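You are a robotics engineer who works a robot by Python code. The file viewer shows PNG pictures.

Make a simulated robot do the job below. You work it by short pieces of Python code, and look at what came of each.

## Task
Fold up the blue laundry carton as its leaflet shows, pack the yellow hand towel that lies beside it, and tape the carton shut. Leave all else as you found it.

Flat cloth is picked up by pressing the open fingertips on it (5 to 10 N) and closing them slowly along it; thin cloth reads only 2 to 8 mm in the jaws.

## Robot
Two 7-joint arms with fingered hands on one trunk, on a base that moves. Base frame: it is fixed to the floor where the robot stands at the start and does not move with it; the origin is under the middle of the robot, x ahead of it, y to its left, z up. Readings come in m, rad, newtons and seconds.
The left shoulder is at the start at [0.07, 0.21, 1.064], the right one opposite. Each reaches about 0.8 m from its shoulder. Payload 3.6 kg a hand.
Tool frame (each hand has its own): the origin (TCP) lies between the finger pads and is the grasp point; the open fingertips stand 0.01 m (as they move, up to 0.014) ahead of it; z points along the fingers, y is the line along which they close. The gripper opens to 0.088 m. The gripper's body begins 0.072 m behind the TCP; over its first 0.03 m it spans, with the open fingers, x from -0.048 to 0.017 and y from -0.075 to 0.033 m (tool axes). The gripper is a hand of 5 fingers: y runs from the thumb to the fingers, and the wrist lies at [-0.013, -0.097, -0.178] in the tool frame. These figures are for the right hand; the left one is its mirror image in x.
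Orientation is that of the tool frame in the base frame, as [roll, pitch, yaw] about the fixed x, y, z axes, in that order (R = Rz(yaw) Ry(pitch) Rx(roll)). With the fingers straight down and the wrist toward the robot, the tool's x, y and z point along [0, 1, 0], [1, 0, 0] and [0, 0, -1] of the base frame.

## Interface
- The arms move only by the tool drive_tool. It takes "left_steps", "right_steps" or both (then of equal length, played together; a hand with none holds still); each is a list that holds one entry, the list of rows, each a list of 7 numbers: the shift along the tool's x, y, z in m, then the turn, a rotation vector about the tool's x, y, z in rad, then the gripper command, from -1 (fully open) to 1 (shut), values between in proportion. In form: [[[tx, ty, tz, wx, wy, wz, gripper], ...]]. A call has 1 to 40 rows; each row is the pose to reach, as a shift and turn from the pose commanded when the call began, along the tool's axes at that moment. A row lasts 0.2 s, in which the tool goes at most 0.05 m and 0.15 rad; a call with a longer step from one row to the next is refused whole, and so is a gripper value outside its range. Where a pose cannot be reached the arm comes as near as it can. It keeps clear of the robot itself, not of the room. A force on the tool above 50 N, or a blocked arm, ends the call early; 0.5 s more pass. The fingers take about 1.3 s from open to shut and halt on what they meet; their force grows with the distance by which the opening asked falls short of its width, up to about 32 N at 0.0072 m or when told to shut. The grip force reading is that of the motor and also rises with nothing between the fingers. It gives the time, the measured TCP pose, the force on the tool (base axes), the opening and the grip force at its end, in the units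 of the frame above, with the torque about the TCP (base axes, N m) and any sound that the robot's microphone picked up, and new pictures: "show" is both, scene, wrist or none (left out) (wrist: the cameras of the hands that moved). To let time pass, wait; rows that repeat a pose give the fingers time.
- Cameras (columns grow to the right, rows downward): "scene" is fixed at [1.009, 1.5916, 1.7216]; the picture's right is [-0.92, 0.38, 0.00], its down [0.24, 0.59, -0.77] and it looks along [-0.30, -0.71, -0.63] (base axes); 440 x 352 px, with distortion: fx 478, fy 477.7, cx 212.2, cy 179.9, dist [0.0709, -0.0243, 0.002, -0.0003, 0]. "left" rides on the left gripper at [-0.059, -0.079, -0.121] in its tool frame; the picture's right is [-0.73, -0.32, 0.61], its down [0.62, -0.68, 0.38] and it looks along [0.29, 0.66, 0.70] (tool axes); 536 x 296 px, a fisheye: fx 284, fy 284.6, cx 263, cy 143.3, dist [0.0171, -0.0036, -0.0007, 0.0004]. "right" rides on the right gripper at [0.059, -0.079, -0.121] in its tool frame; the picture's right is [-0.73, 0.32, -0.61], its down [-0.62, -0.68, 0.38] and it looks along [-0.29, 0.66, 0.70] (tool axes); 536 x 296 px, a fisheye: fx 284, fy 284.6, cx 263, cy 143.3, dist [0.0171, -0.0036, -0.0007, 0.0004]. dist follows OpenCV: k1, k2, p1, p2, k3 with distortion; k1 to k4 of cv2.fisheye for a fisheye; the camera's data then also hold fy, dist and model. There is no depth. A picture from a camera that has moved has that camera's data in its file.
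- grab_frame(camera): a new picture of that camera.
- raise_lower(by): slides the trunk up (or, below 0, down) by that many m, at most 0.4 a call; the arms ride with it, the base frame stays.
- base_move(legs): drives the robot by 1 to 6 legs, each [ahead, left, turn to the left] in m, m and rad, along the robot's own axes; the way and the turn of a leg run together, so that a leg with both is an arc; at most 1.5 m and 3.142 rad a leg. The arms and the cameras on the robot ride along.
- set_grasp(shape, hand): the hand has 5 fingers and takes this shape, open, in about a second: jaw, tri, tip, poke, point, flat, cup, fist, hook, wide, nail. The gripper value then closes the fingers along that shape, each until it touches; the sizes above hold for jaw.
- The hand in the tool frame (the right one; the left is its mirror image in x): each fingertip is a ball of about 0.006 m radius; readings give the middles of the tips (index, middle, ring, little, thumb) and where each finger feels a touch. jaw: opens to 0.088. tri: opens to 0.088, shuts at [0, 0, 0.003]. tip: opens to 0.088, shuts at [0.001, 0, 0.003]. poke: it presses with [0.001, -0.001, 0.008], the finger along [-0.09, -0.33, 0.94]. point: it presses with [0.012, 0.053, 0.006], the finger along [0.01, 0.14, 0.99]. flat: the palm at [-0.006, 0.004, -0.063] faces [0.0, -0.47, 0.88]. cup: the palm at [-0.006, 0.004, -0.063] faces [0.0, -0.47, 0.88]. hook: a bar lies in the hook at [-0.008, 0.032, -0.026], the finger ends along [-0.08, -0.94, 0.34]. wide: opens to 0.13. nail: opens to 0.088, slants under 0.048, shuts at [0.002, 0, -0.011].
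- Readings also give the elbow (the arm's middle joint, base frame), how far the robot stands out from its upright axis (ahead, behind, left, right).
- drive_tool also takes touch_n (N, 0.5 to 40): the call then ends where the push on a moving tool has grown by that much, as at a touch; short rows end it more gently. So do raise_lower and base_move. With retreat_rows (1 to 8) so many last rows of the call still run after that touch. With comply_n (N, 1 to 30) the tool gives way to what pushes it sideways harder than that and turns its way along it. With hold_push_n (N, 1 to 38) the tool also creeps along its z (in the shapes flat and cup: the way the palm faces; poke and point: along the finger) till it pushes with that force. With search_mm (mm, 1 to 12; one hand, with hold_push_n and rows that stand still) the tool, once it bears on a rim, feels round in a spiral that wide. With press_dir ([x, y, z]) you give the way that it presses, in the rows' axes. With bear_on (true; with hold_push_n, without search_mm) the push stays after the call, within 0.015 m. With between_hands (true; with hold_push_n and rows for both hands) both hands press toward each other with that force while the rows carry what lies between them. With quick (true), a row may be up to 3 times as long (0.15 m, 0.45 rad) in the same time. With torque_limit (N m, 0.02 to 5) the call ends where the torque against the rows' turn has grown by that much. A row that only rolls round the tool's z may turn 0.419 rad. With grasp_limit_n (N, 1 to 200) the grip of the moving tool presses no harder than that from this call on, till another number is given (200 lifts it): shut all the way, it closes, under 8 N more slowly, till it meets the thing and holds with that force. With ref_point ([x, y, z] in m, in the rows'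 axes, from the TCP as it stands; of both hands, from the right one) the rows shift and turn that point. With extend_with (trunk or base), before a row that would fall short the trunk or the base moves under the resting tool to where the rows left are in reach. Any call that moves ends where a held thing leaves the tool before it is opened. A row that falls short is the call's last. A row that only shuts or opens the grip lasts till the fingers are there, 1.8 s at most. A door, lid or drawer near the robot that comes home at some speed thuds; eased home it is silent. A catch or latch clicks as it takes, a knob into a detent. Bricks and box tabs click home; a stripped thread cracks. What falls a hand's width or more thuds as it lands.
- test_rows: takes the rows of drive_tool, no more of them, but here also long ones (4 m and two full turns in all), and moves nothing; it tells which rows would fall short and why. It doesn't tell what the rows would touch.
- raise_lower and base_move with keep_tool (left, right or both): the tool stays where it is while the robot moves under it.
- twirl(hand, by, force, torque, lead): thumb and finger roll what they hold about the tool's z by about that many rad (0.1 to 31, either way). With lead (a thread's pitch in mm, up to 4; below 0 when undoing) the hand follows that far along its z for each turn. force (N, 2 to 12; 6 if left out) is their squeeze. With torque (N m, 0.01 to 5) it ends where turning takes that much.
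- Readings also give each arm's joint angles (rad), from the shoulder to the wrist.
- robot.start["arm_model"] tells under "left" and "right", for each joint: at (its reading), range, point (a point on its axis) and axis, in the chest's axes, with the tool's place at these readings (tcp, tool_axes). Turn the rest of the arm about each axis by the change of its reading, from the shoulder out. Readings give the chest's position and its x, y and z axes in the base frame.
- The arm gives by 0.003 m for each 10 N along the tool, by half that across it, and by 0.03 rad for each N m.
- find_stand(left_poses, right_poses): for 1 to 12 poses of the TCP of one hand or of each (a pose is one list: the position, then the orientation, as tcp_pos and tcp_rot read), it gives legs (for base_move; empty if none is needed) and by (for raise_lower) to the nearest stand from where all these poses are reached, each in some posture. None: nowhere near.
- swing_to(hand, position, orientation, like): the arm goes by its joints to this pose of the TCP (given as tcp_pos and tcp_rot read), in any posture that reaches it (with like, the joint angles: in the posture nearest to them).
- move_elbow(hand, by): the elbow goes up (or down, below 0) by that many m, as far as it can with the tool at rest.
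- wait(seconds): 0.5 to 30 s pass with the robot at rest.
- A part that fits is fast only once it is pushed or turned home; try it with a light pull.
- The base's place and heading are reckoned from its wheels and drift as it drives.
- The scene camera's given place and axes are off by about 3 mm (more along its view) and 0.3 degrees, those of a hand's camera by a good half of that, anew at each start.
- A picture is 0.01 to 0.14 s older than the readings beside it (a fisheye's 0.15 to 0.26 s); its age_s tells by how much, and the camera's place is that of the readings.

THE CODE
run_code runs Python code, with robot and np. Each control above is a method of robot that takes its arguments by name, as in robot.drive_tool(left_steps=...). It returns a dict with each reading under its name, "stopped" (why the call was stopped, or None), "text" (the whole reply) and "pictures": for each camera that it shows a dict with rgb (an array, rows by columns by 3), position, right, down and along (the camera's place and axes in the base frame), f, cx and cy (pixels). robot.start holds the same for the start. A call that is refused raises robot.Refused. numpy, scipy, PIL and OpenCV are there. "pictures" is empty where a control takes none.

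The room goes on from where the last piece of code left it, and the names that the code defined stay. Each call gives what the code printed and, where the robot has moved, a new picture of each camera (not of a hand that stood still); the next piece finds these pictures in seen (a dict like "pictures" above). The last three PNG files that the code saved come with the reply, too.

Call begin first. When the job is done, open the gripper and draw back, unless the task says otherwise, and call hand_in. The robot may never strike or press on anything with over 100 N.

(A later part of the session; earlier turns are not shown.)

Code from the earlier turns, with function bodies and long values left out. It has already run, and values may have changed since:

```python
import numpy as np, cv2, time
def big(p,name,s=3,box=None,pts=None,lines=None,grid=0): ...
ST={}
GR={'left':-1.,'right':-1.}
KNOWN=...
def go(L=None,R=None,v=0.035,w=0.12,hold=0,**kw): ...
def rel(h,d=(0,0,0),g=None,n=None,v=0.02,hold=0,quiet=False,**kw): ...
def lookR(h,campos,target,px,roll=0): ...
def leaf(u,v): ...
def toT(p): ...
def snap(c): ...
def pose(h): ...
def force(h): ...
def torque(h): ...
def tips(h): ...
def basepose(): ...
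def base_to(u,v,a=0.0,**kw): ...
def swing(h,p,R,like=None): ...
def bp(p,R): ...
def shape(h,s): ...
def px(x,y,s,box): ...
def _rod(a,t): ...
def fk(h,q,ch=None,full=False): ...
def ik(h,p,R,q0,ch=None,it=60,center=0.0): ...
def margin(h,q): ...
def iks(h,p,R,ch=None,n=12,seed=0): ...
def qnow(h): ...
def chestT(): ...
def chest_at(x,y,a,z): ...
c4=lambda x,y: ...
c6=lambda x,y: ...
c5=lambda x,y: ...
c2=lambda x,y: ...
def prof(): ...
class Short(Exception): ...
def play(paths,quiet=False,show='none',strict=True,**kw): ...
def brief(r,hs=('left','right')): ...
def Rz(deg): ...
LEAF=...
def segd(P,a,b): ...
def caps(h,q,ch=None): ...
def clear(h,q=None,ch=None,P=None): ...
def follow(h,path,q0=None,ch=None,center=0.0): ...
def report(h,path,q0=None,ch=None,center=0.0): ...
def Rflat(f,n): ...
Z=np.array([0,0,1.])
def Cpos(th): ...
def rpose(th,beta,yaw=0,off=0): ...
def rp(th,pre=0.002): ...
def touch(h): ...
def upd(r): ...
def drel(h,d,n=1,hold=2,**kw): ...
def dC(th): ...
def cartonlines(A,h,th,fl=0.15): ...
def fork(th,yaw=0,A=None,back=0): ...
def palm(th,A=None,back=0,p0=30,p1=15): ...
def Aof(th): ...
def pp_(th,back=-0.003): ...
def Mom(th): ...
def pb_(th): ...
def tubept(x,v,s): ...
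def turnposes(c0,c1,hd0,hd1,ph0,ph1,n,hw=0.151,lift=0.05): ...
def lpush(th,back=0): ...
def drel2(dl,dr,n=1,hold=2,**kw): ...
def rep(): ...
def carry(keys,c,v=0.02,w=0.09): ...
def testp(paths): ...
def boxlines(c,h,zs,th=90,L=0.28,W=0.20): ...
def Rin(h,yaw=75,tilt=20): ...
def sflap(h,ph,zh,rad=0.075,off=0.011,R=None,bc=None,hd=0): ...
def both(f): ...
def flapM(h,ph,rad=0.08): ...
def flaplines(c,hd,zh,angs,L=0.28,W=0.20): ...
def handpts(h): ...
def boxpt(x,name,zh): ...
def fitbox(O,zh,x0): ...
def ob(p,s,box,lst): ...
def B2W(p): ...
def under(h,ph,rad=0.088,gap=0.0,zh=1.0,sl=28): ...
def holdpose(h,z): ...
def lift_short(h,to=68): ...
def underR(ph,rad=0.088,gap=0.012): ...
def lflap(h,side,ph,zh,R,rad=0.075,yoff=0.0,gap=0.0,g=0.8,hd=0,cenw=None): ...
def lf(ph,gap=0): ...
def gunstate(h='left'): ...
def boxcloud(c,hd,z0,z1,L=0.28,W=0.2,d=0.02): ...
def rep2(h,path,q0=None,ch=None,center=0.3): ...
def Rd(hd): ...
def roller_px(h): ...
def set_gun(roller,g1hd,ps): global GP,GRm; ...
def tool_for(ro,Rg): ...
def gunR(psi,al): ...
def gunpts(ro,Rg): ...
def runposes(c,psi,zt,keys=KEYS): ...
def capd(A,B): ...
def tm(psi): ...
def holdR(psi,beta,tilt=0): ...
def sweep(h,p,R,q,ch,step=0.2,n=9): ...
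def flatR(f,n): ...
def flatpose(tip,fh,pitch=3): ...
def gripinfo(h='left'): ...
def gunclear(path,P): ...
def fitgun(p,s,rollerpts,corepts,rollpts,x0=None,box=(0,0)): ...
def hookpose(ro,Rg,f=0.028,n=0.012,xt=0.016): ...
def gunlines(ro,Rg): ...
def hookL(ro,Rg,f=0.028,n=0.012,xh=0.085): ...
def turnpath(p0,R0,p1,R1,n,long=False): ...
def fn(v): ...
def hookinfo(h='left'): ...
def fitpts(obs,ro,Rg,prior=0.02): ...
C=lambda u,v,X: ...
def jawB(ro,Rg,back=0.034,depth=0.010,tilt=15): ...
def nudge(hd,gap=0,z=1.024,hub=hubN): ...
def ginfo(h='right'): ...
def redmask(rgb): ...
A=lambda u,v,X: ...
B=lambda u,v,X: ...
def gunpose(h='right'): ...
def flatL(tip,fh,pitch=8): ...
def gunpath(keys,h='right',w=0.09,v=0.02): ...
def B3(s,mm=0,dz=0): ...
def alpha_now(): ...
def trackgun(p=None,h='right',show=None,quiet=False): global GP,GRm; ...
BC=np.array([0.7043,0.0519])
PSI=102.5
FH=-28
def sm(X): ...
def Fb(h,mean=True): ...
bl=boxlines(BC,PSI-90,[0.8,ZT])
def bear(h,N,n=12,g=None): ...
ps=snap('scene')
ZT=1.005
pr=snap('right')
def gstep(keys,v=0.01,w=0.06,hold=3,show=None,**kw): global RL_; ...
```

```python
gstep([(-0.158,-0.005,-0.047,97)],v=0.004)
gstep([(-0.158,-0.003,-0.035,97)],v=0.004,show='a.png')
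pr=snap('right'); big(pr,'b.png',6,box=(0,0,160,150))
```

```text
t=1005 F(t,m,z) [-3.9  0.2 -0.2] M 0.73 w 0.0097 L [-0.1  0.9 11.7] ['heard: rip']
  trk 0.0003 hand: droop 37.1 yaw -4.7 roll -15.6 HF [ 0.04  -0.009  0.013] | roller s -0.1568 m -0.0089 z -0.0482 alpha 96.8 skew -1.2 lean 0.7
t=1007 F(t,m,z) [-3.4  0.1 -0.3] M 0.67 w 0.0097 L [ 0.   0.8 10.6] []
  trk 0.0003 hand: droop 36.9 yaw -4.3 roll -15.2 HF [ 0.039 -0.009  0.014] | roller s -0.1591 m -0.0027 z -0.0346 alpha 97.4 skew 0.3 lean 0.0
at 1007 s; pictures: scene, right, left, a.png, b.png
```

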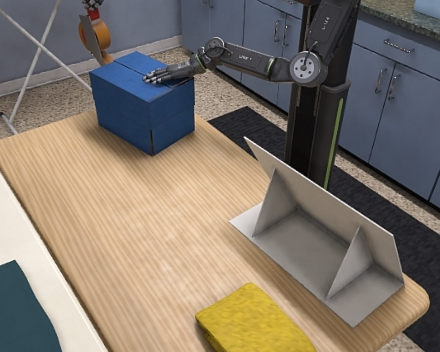

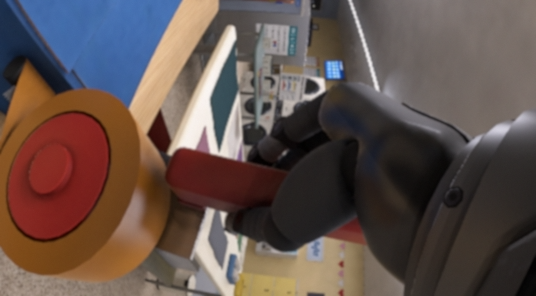

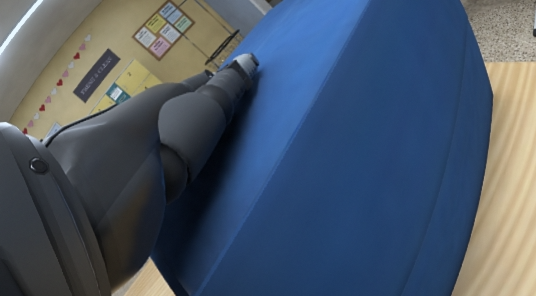

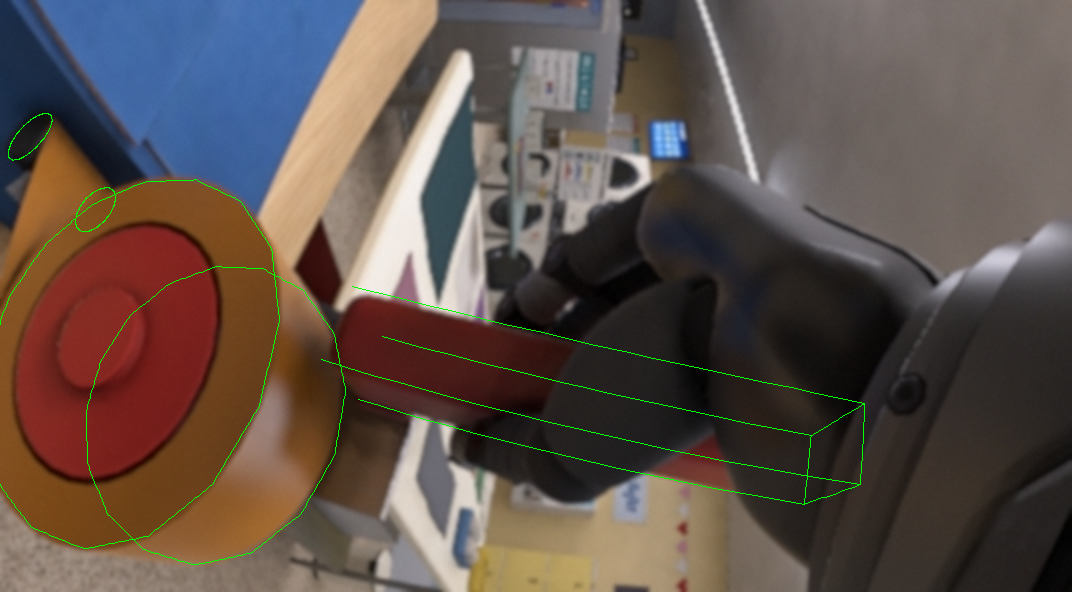

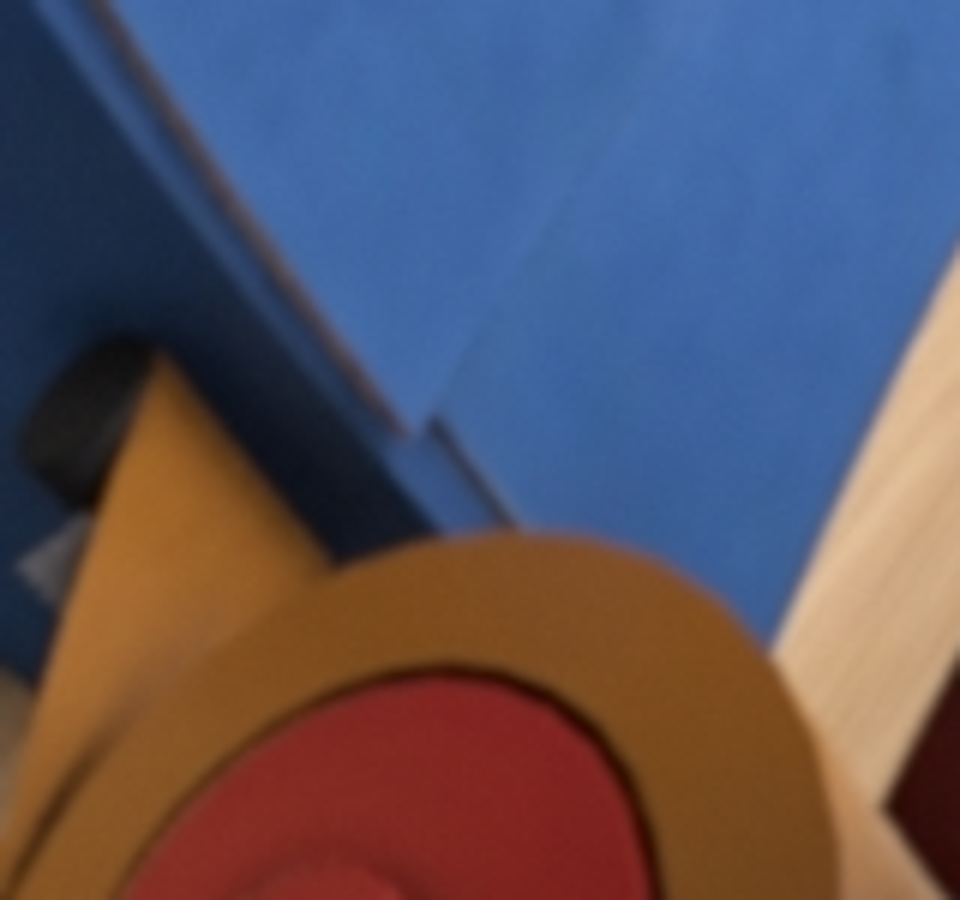

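```python
gstep([(-0.158,-0.001,-0.020,97)],v=0.004)
gstep([(-0.158,0,-0.006,97)],v=0.004,show='a.png')
pr=snap('right'); big(pr,'b.png',6,box=(0,0,160,150))
```

```text
t=1009 F(t,m,z) [-4.   0.3 -0.6] M 0.78 w 0.0093 L [ 0.4  0.2 10.4] ['heard: rip']
  trk 0.0003 hand: droop 37.0 yaw -4.4 roll -15.6 HF [ 0.042 -0.011  0.014] | roller s -0.1565 m -0.0017 z -0.0213 alpha 97.0 skew -0.2 lean -0.1
t=1010 F(t,m,z) [-3.6 -0.2 -0.3] M 0.65 w 0.0093 L [ 0.4  0.1 10.9] []
  trk 0.0003 hand: droop 36.8 yaw -4.1 roll -14.7 HF [ 0.041 -0.009  0.012] | roller s -0.1562 m 0.0007 z -0.0042 alpha 97.6 skew 0.7 lean 0.2
at 1010 s; pictures: scene, right, left, a.png, b.png
```

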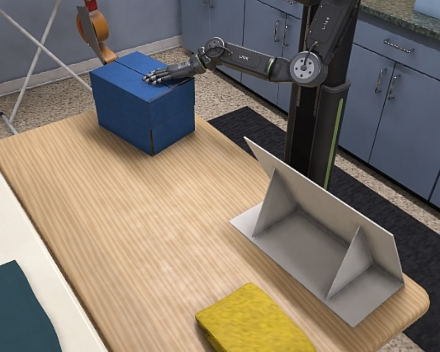

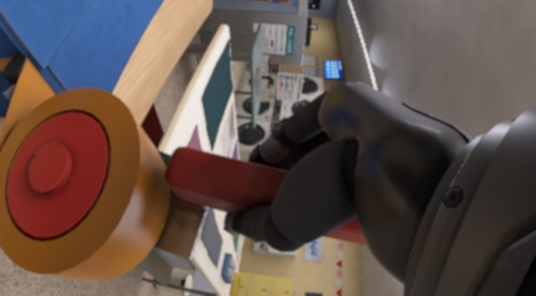

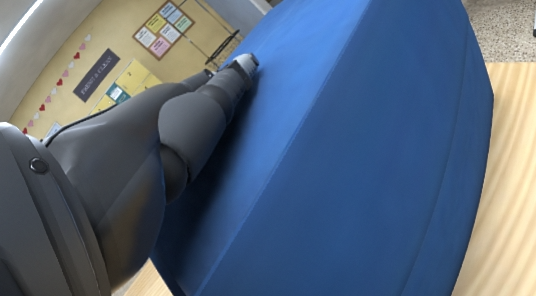

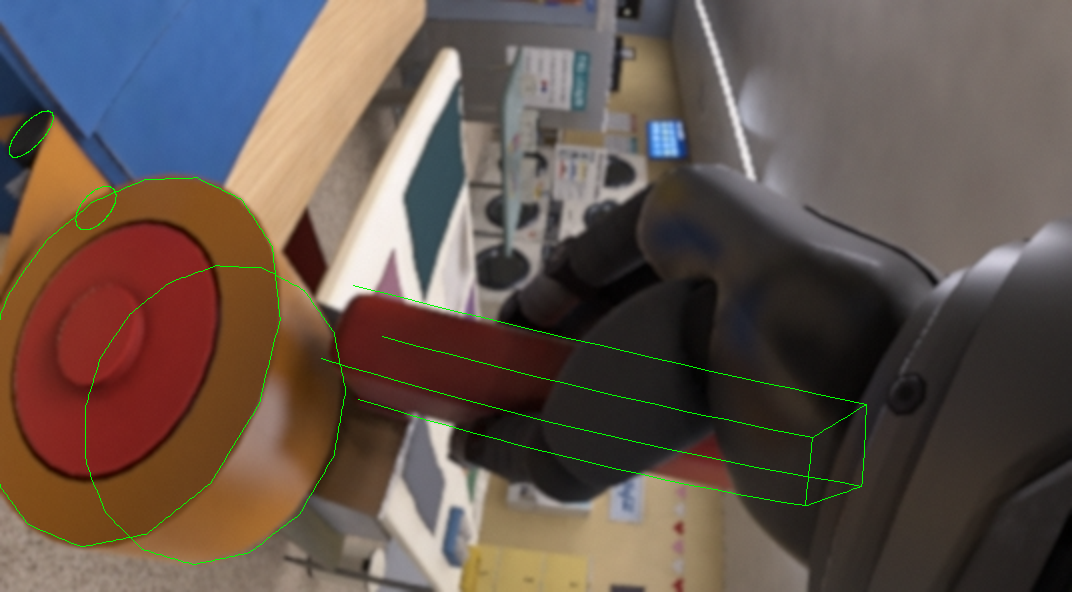

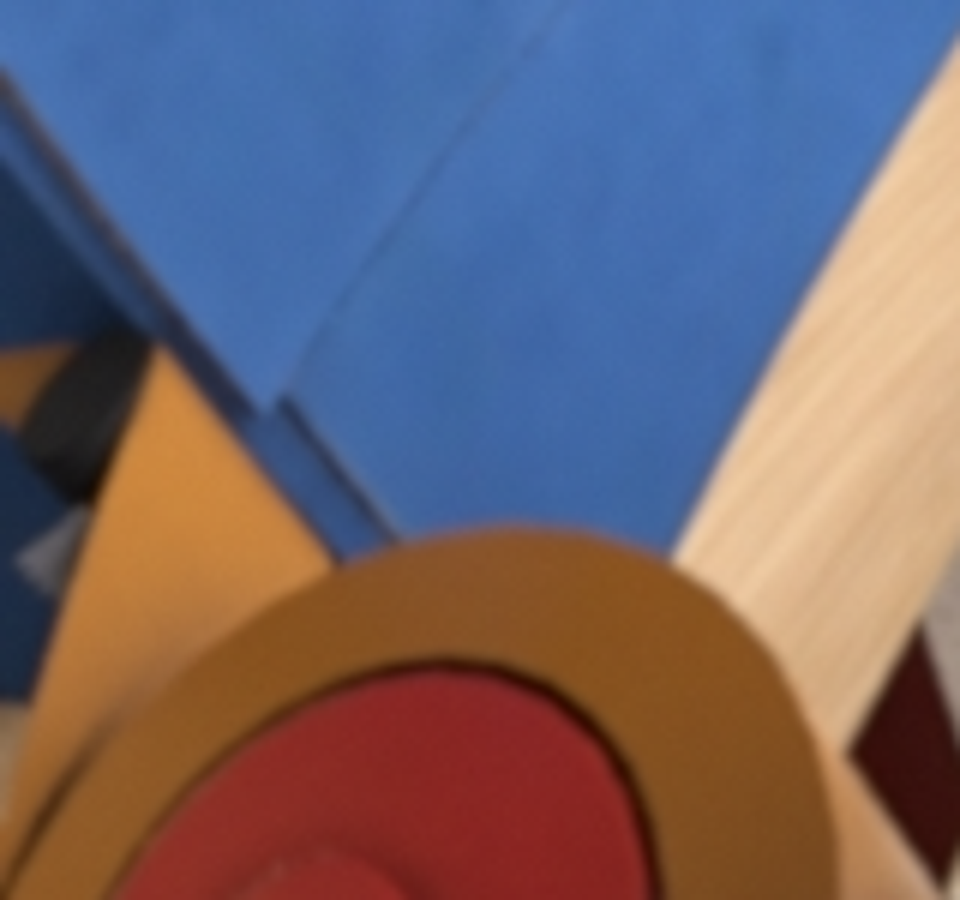

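```python
def gs():
    ro,Rg=gunpose(); return sm(ro)
for k in range(5):
    s_,m_,z_=gs()
    gstep([(s_-0.007,0,-0.001,96)],v=0.004,w=0.04,show='a.png')
    if Fb('right')[0]>-1.7: break
```

```text
t=1012 F(t,m,z) [-2.8  0.1  0.9] M 0.40 w 0.0092 L [ 0.2  0.1 10.6] []
  trk 0.0003 hand: droop 37.2 yaw -2.0 roll -11.9 HF [ 0.041 -0.005  0.012] | roller s -0.1560 m 0.0033 z 0.0027 alpha 98.1 skew 3.2 lean -0.4
t=1013 F(t,m,z) [-1.8  0.1  0.2] M 0.20 w 0.0094 L [-0.   0.4 10.6] []
  trk 0.0003 hand: droop 36.6 yaw -0.8 roll -11.0 HF [ 0.042 -0.004  0.012] | roller s -0.1565 m -0.0006 z -0.0004 alpha 97.3 skew 0.6 lean 0.4
t=1014 F(t,m,z) [-0.5  0.1 -0.1] M 0.05 w 0.0099 L [ 0.2  0.2 10.8] []
  trk 0.0003 hand: droop 36.7 yaw 0.4 roll -10.3 HF [ 0.042 -0.004  0.012] | roller s -0.1569 m 0.0008 z 0.0003 alpha 97.8 skew 1.2 lean -0.1
at 1015 s; pictures: scene, right, a.png
```

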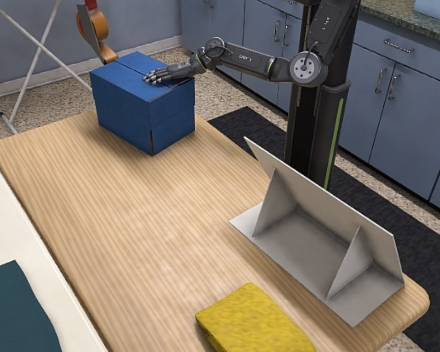

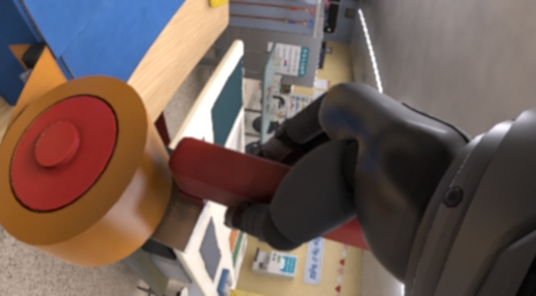

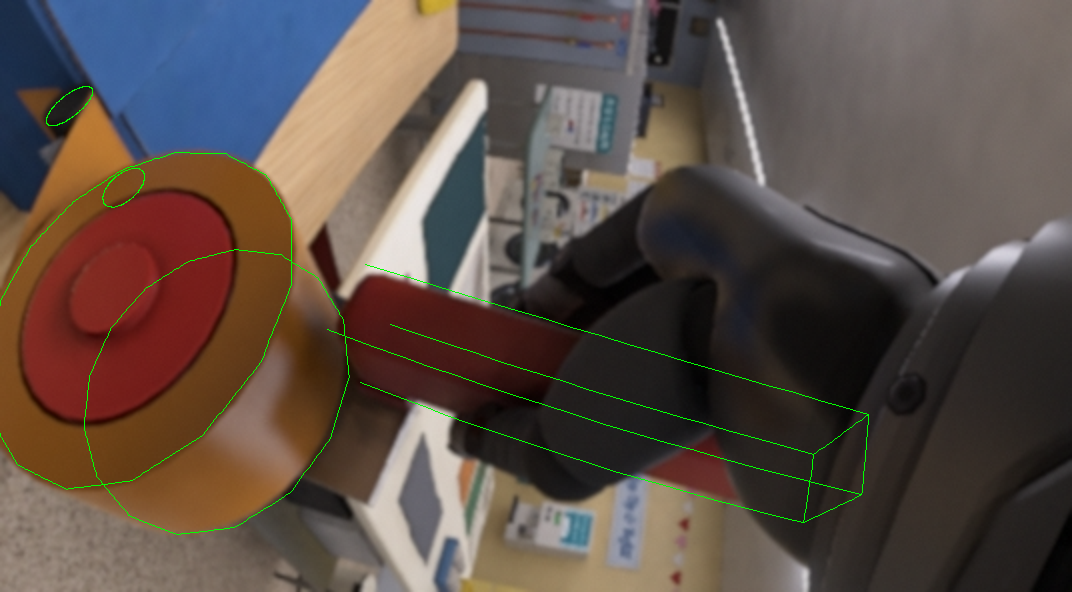

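```python
gstep([(-0.149,0,0.004,96)],v=0.003,w=0.04)
gstep([(-0.147,0,0.007,95)],v=0.003,w=0.04,show='a.png')
```

```text
t=1016 F(t,m,z) [-0.8  0.1  0.7] M 0.11 w 0.0093 L [ 0.1  0.5 10.6] []
  trk 0.0003 hand: droop 36.5 yaw -1.1 roll -11.7 HF [ 0.04  -0.005  0.013] | roller s -0.1541 m -0.0003 z 0.0043 alpha 94.5 skew -1.7 lean 0.3
t=1018 F(t,m,z) [-1.7  0.5  0.3] M 0.24 w 0.0093 L [ 0.   0.5 11.2] []
  trk 0.0003 hand: droop 36.3 yaw -2.6 roll -14.0 HF [ 0.039 -0.006  0.012] | roller s -0.1516 m -0.0038 z 0.0063 alpha 93.6 skew -2.4 lean 0.2
at 1018 s; pictures: scene, right, a.png
```

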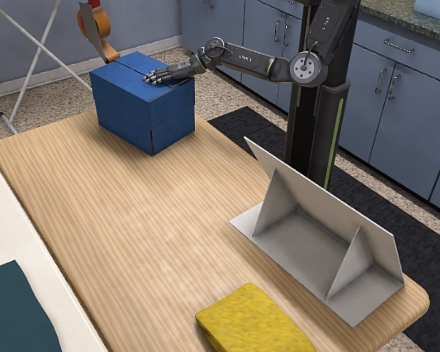

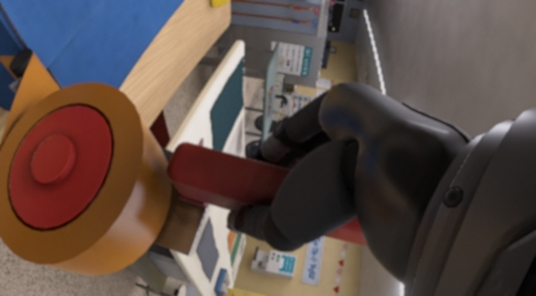

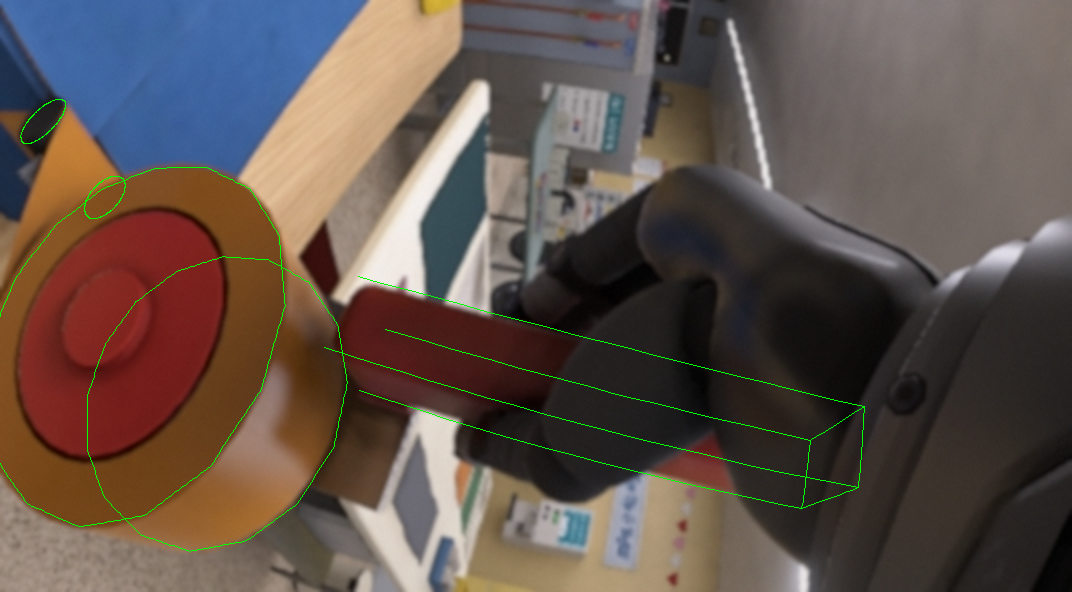

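```python
for z_ in (0.009,0.011,0.0125):
    s_=gs()[0]
    gstep([(s_+0.001,0,z_,93)],v=0.002,w=0.04,show='a.png')
    if gs()[0]>-0.141: break
```

```text
t=1021 F(t,m,z) [-1.  -0.1  0.1] M 0.21 w 0.0099 L [-0.1  0.4 10.7] []
  trk 0.0003 hand: droop 36.1 yaw -3.0 roll -14.0 HF [ 0.04  -0.008  0.013] | roller s -0.1534 m -0.0008 z 0.0081 alpha 92.7 skew 0.1 lean 0.1
t=1022 F(t,m,z) [-1.2 -0.1  0.1] M 0.12 w 0.0099 L [ 0.1 -0.2 10.2] []
  trk 0.0003 hand: droop 36.0 yaw -2.7 roll -14.3 HF [ 0.042 -0.006  0.012] | roller s -0.1508 m -0.0014 z 0.0093 alpha 93.1 skew -0.3 lean 0.4
t=1024 F(t,m,z) [-0.6 -0.1  1.4] M -0.03 w 0.0094 L [-0.2 -0.2 10.5] []
  trk 0.0003 hand: droop 35.5 yaw -1.6 roll -13.7 HF [ 0.041 -0.006  0.01 ] | roller s -0.1438 m -0.0012 z 0.0163 alpha 94.6 skew 0.8 lean 0.3
at 1024 s; pictures: scene, right, a.png
```

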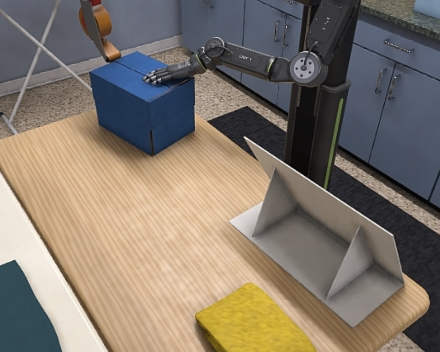

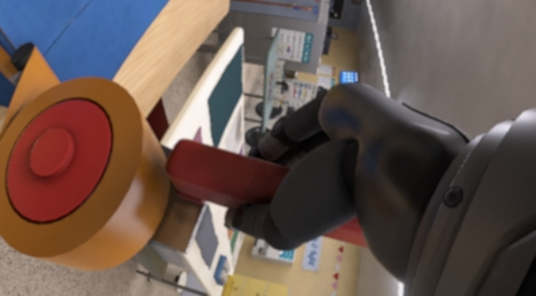

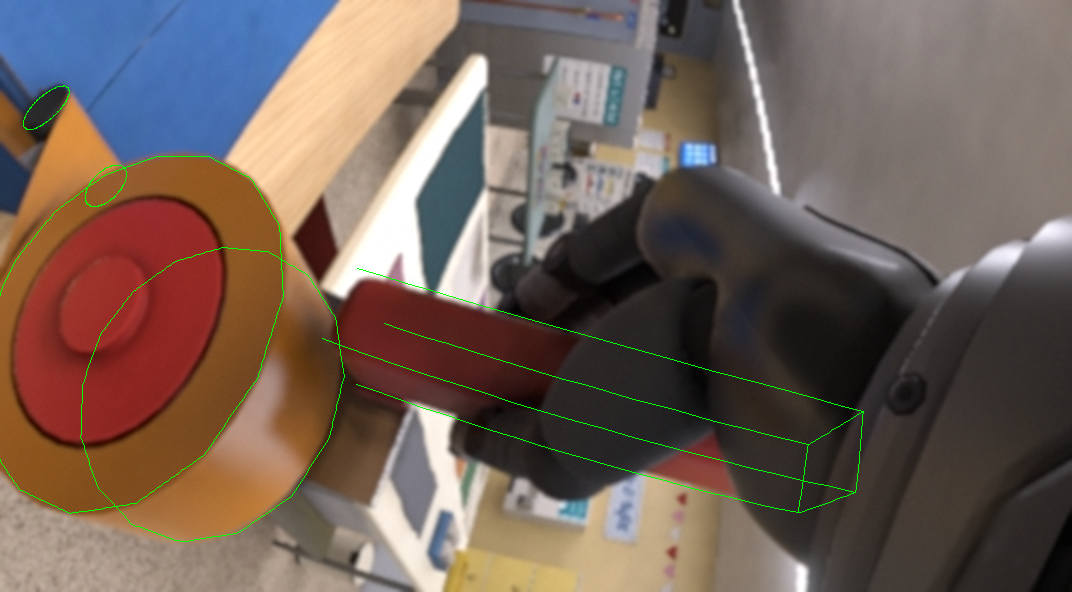

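```python
def toprun(steps,N=5.,kz=0.0005,show='a.png'):
    for s_,al in steps:
        ro,Rg=gunpose(); z_=sm(ro)[2]; Fz=Fb('right')[2]+4.0
        dz=float(np.clip((Fz-N)*kz,-0.003,0.003))
        gstep([(s_,0,z_+dz,al)],v=0.005,w=0.04,show=show)
        ro,Rg=gunpose()
        if abs(sm(ro)[1])>0.012 or Fb('right')[2]+4>14: print('CHECK'); break
toprun([(-0.137,92),(-0.130,90),(-0.118,87),(-0.103,84)])
ps=snap('scene'); big(ps,'b.png',8,box=(70,0,205,120))
```

```text
t=1026 F(t,m,z) [ 0.  -0.1  2.1] M -0.18 w 0.0096 L [-0.3  0.3 10.9] []
  trk 0.0003 hand: droop 35.7 yaw 1.4 roll -12.6 HF [ 0.043 -0.002  0.012] | roller s -0.1257 m 0.0038 z 0.0146 alpha 95.0 skew 0.7 lean -1.2
t=1028 F(t,m,z) [-0.1  0.4  4.1] M -0.25 w 0.0098 L [ 0.  -0.3 10.4] ['heard: rip']
  trk 0.0004 hand: droop 36.5 yaw 3.2 roll -12.4 HF [ 0.045 -0.002  0.011] | roller s -0.1256 m 0.0032 z 0.0138 alpha 91.7 skew 0.3 lean -1.2
t=1030 F(t,m,z) [0.1 0.4 6.5] M -0.12 w 0.0098 L [-0.3  0.2 11.6] []
  trk 0.0004 hand: droop 37.1 yaw 1.5 roll -14.3 HF [ 0.042 -0.006  0.011] | roller s -0.1245 m -0.0002 z 0.0147 alpha 85.0 skew -1.7 lean -0.3
t=1033 F(t,m,z) [-0.7  0.3  6.6] M -0.01 w 0.0104 L [-0.   0.2 11.4] ['heard: rip']
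  trk 0.0003 hand: droop 36.5 yaw -0.3 roll -16.3 HF [ 0.042 -0.006  0.011] | roller s -0.1111 m -0.0049 z 0.0133 alpha 82.1 skew -2.1 lean 1.8
at 1033 s; pictures: scene, right, left, a.png, b.png
```

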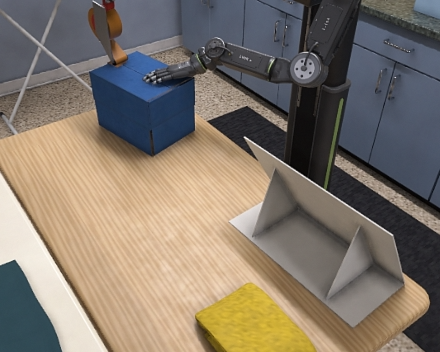

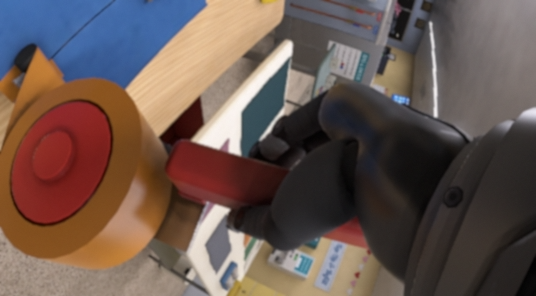

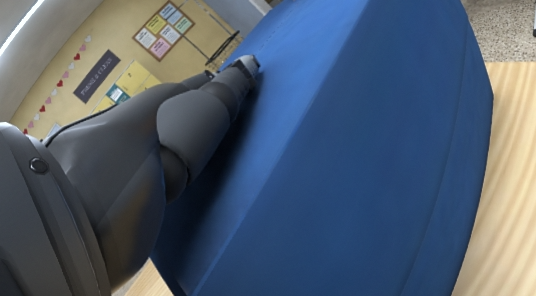

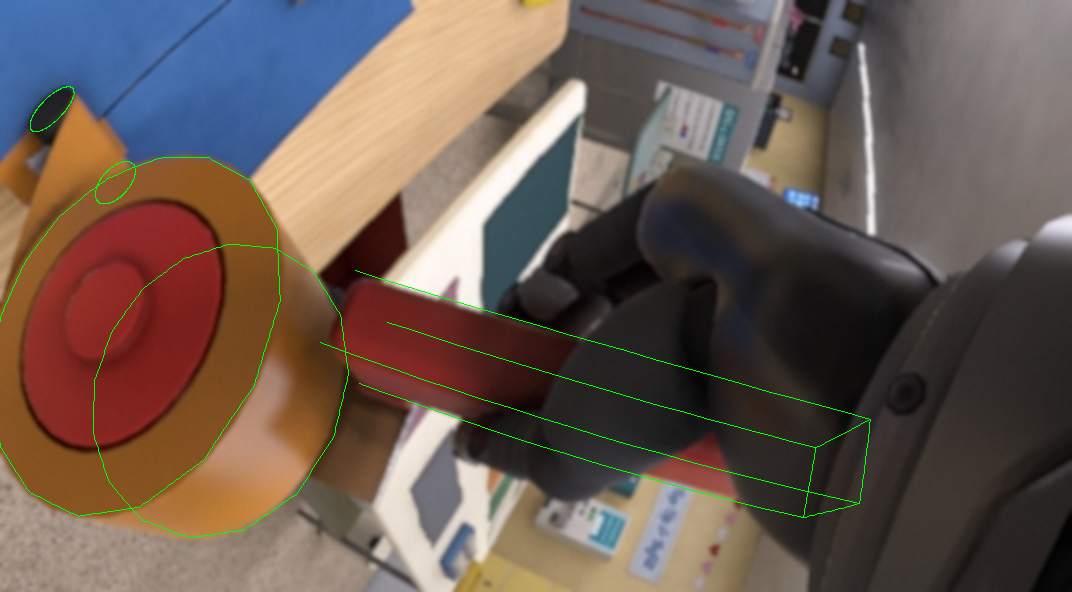

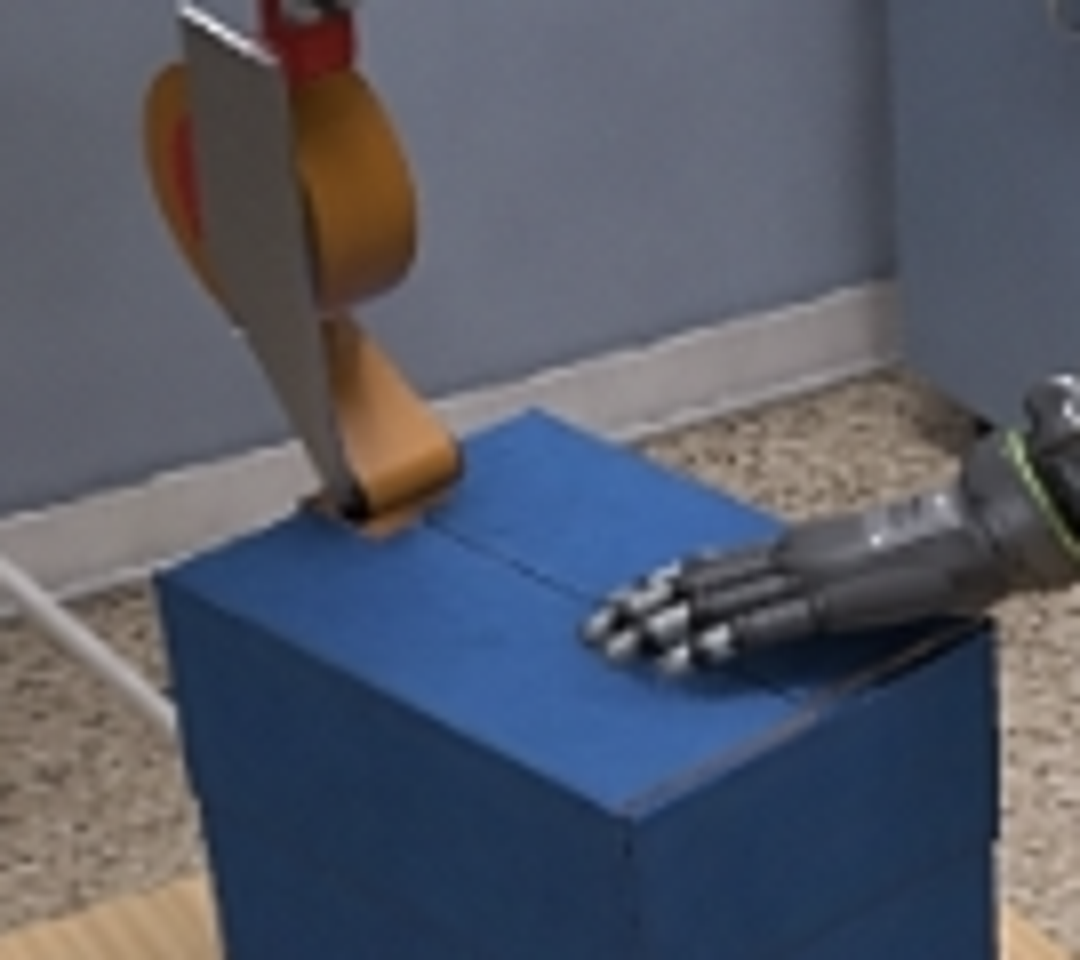

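```python
toprun([(-0.090,82),(-0.070,80),(-0.050,80),(-0.030,80)],N=6)
ps=snap('scene'); big(ps,'b.png',8,box=(70,0,205,120))
```

```text
t=1035 F(t,m,z) [0.2 0.1 1.4] M -0.13 w 0.0093 L [-0.2  0.4 11.6] []
  trk 0.0003 hand: droop 35.3 yaw 1.1 roll -13.2 HF [ 0.042 -0.003  0.012] | roller s -0.0805 m 0.0024 z 0.0130 alpha 83.8 skew 3.0 lean 0.2
t=1037 F(t,m,z) [-0.4  0.4  6.8] M -0.02 w 0.0093 L [-0.8  0.5 11.5] ['heard: rip']
  trk 0.0003 hand: droop 35.9 yaw 0.3 roll -14.2 HF [ 0.042 -0.004  0.014] | roller s -0.0768 m 0.0013 z 0.0115 alpha 78.8 skew -1.1 lean -0.0
t=1039 F(t,m,z) [-0.5 -0.1  4.6] M 0.01 w 0.0099 L [ 0.5  0.  11.4] ['heard: rip, rip']
  trk 0.0003 hand: droop 35.2 yaw -0.7 roll -14.2 HF [ 0.043 -0.005  0.015] | roller s -0.0525 m -0.0016 z 0.0108 alpha 79.0 skew 0.2 lean 0.8
t=1041 F(t,m,z) [-0.5  0.3  5.2] M 0.01 w 0.0100 L [-0.2  0.8 11. ] []
  trk 0.0003 hand: droop 35.5 yaw -0.2 roll -14.0 HF [ 0.041 -0.001  0.013] | roller s -0.0275 m -0.0002 z 0.0124 alpha 80.4 skew 0.4 lean -0.1
at 1041 s; pictures: scene, right, left, a.png, b.png
```

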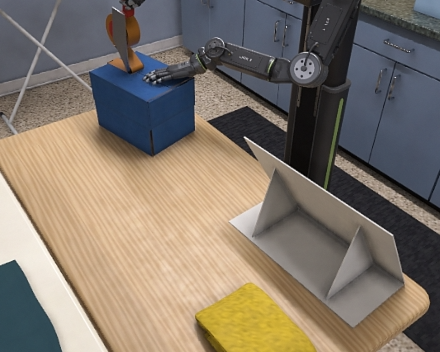

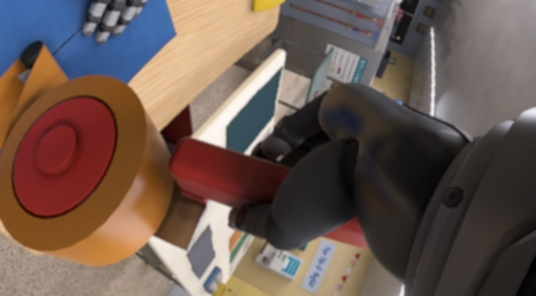

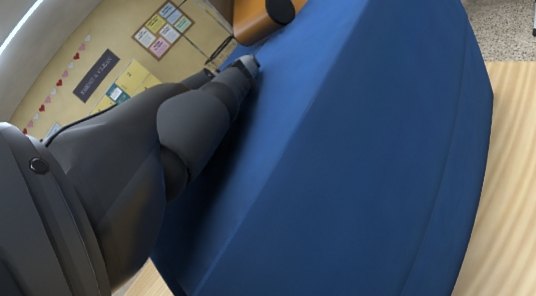

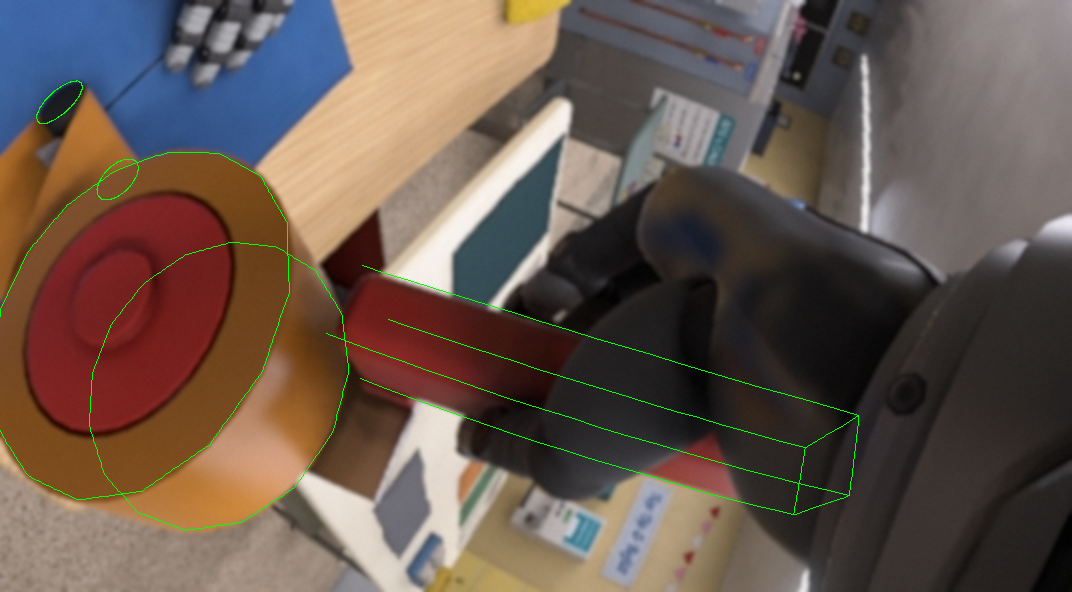

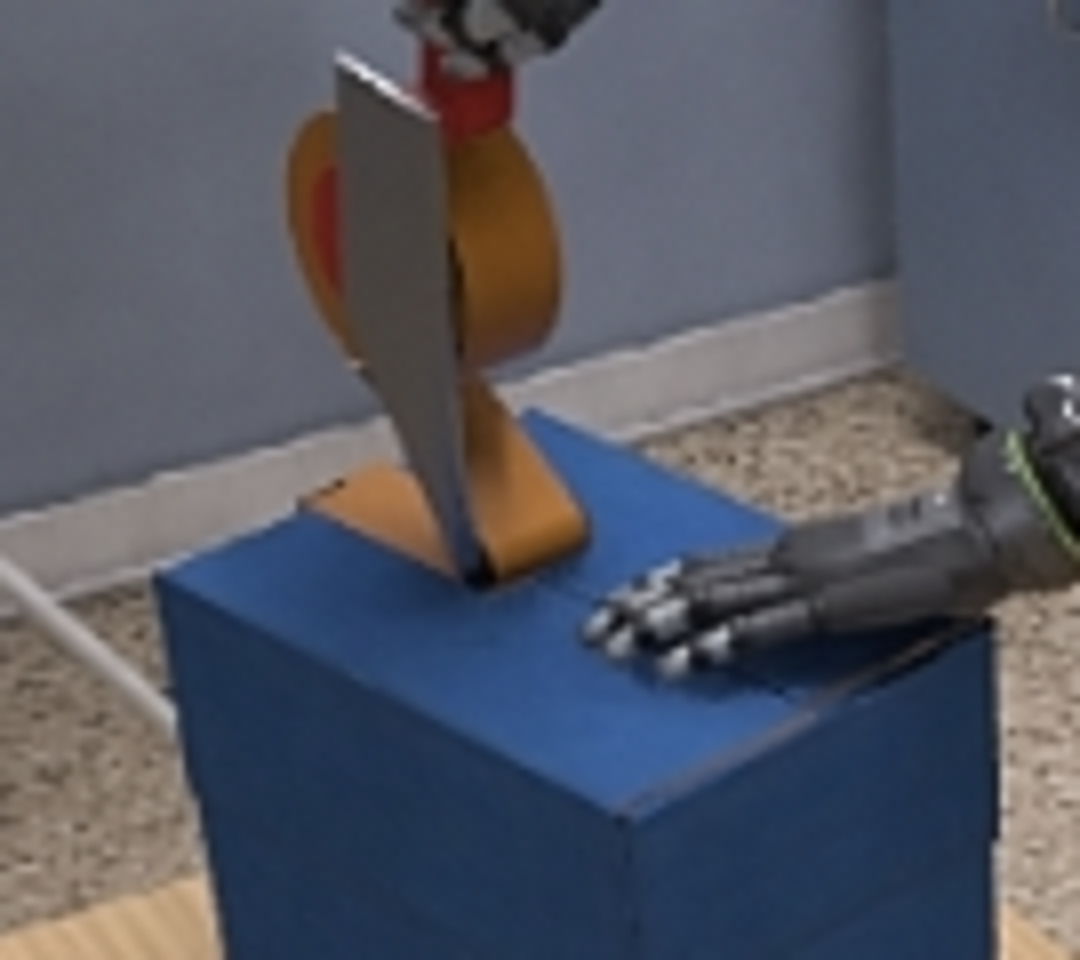

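```python
pL,RL=flatL(B3(0.02,-0.060,0.03),FH); p,R=pose('left')
go(L=[(p+[0,0,0.028],R,-1),(pL,RL,-1),(pL-[0,0,0.026],RL,-1)],v=0.012,hold=2,quiet=True); print(Fb('left'),Fb('right'))
bear('left',10,14); trackgun()
K2=[(0.03,0.012,70),(0.08,0.012,55),(0.14,0.012,35),(0.157,0,28),(0.157,-0.055,25),(0.157,-0.055,65),(0.17,-0.055,80)]
P=runposes(BC,PSI,ZT,K2); ch=chestT(); o=follow('right',P,None,ch,0.5)
for k,x in zip(K2,o): print(k,round(x[1],3),round(margin('right',x[0]),2),'arm',round(capd(caps('left',qnow('left'),ch),caps('right',x[0],ch)),3),'leaf',clear('right',x[0],ch),'box',clear('right',x[0],ch,boxcloud(BC,PSI-90,0.8,ZT)))
print(gunclear([(a,b) for a,b in P],LEAF))
ps=snap('scene'); big(ps,'b.png',8,box=(70,0,205,120))
```

```text
[0.5 0.2 3.2] [-0.5 -0.1  1.1]
None [ 0.8 -0.3  8. ] [ 0.1  0.4 12.4] [0.0641, -0.1221, -0.0463] [[0.0117, -0.0756, -0.002], [0.0207, -0.0561, -0.002], [0.041, -0.0506, -0.003], None, None]
  trk 0.0003 hand: droop 35.4 yaw -0.1 roll -13.6 HF [ 0.041 -0.001  0.013] | roller s -0.0269 m -0.0003 z 0.0124 alpha 80.6 skew 0.8 lean -0.2
(0.03, 0.012, 70) 0.0 0.26 arm 0.167 leaf 0.428 box 0.202
(0.08, 0.012, 55) 0.0 0.21 arm 0.115 leaf 0.327 box 0.186
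(0.14, 0.012, 35) 0.0 0.1 arm 0.087 leaf 0.209 box 0.209
(0.157, 0, 28) 0.005 0.03 arm 0.067 leaf 0.175 box 0.213
(0.157, -0.055, 25) 0.013 0.03 arm 0.034 leaf 0.157 box 0.188
(0.157, -0.055, 65) 0.0 0.21 arm 0.064 leaf 0.275 box 0.161
(0.17, -0.055, 80) 0.0 0.33 arm 0.07 leaf 0.32 box 0.154
0.167
at 1048 s; pictures: scene, left, b.png
```

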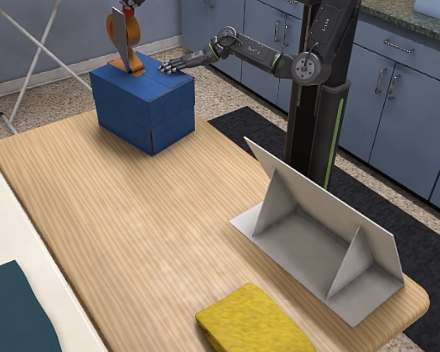

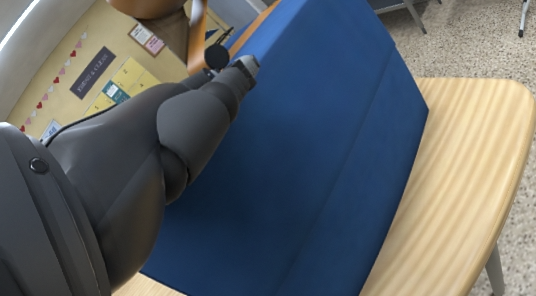

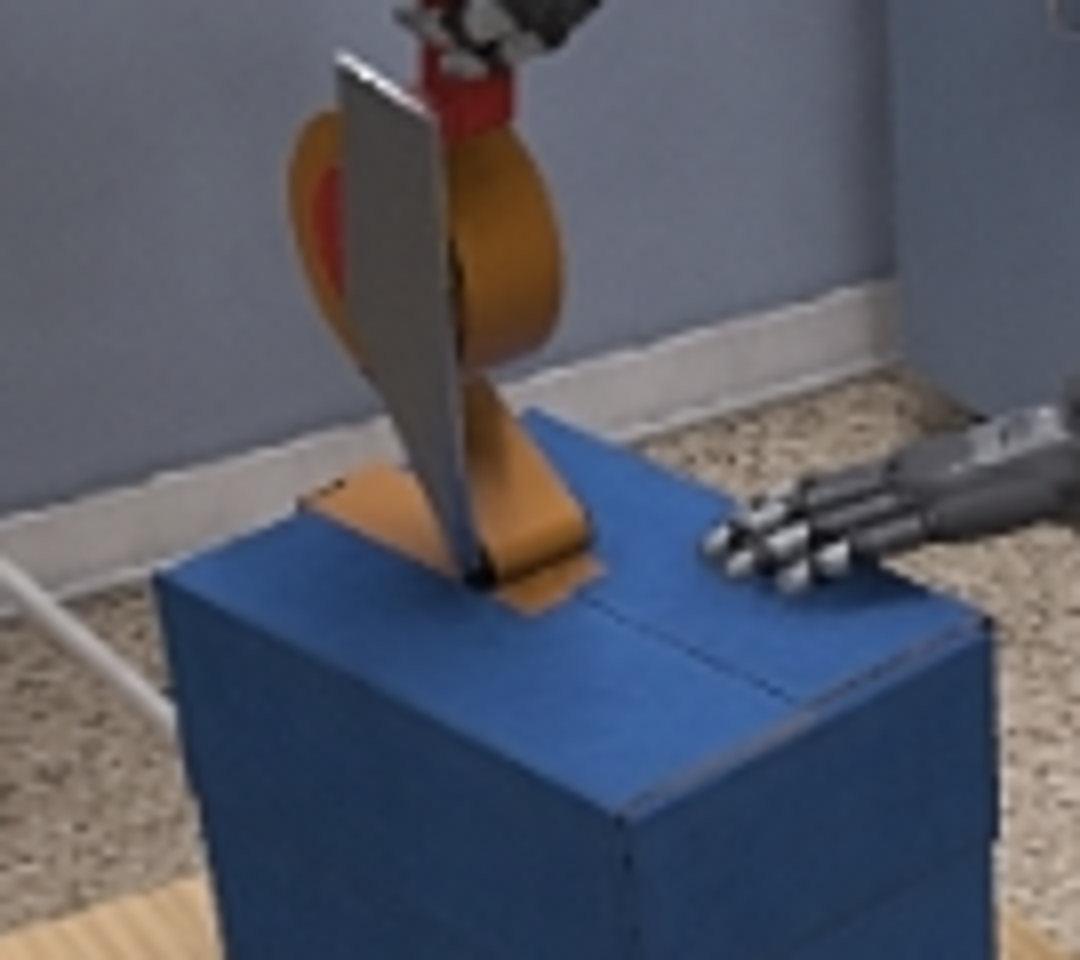

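```python
def toprun(steps,N=5.,show='a.png',gain=0.7):
    for s_,al in steps:
        ro,Rg=gunpose(); z_=sm(ro)[2]; Fz=Fb('right')[2]+4.0; a=np.radians(al)
        c=0.0004+0.2*(0.2*np.cos(a)+0.032*np.sin(a))**2
        dz=float(np.clip((Fz-N)*c*gain,-0.008,0.008))
        gstep([(s_,0,0.5*(z_+0.012)+dz,al)],v=0.006,w=0.04,show=show)
        ro,Rg=gunpose()
        if abs(sm(ro)[1])>0.012 or Fb('right')[2]+4>14: print('CHECK'); break
toprun([(-0.008,76),(0.012,72),(0.032,68),(0.052,63),(0.072,58)],N=4.5)
ps=snap('scene'); big(ps,'b.png',8,box=(80,10,215,130))
```

```text
t=1050 F(t,m,z) [-0.6  0.   5.3] M 0.01 w 0.0095 L [-0.7  0.9 10.9] []
  trk 0.0003 hand: droop 35.3 yaw -0.7 roll -13.0 HF [ 0.042 -0.003  0.012] | roller s -0.0091 m -0.0010 z 0.0129 alpha 75.7 skew 0.7 lean 0.1
t=1053 F(t,m,z) [-0.5  0.1  4.2] M 0.03 w 0.0095 L [-0.  -0.   9.8] ['heard: rip']
  trk 0.0003 hand: droop 35.1 yaw -0.4 roll -13.3 HF [ 0.041 -0.004  0.013] | roller s 0.0125 m 0.0025 z 0.0122 alpha 72.6 skew -0.4 lean -0.1
t=1055 F(t,m,z) [-0.1  0.2  3.2] M 0.01 w 0.0095 L [-0.4  0.8 10.2] ['heard: rip']
  trk 0.0020 hand: droop 35.5 yaw -0.9 roll -13.5 HF [ 0.043 -0.005  0.015] | roller s 0.0289 m 0.0014 z 0.0106 alpha 67.2 skew -0.3 lean -0.1
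t=1057 F(t,m,z) [-0.3  0.1  5.8] M 0.22 w 0.0091 L [-0.6  0.7  9.9] ['heard: rip']
  trk 0.0038 hand: droop 36.0 yaw -1.8 roll -14.4 HF [ 0.042 -0.005  0.012] | roller s 0.0501 m -0.0029 z 0.0120 alpha 62.2 skew -0.7 lean -0.0
t=1059 F(t,m,z) [-0.3  0.   2.3] M -0.04 w 0.0093 L [-0.3  0.2 11.3] []
  trk 0.0043 hand: droop 35.6 yaw -0.3 roll -12.9 HF [ 0.042 -0.004  0.011] | roller s 0.0791 m 0.0011 z 0.0120 alpha 59.7 skew 1.3 lean -0.6
at 1059 s; pictures: scene, right, left, a.png, b.png
```

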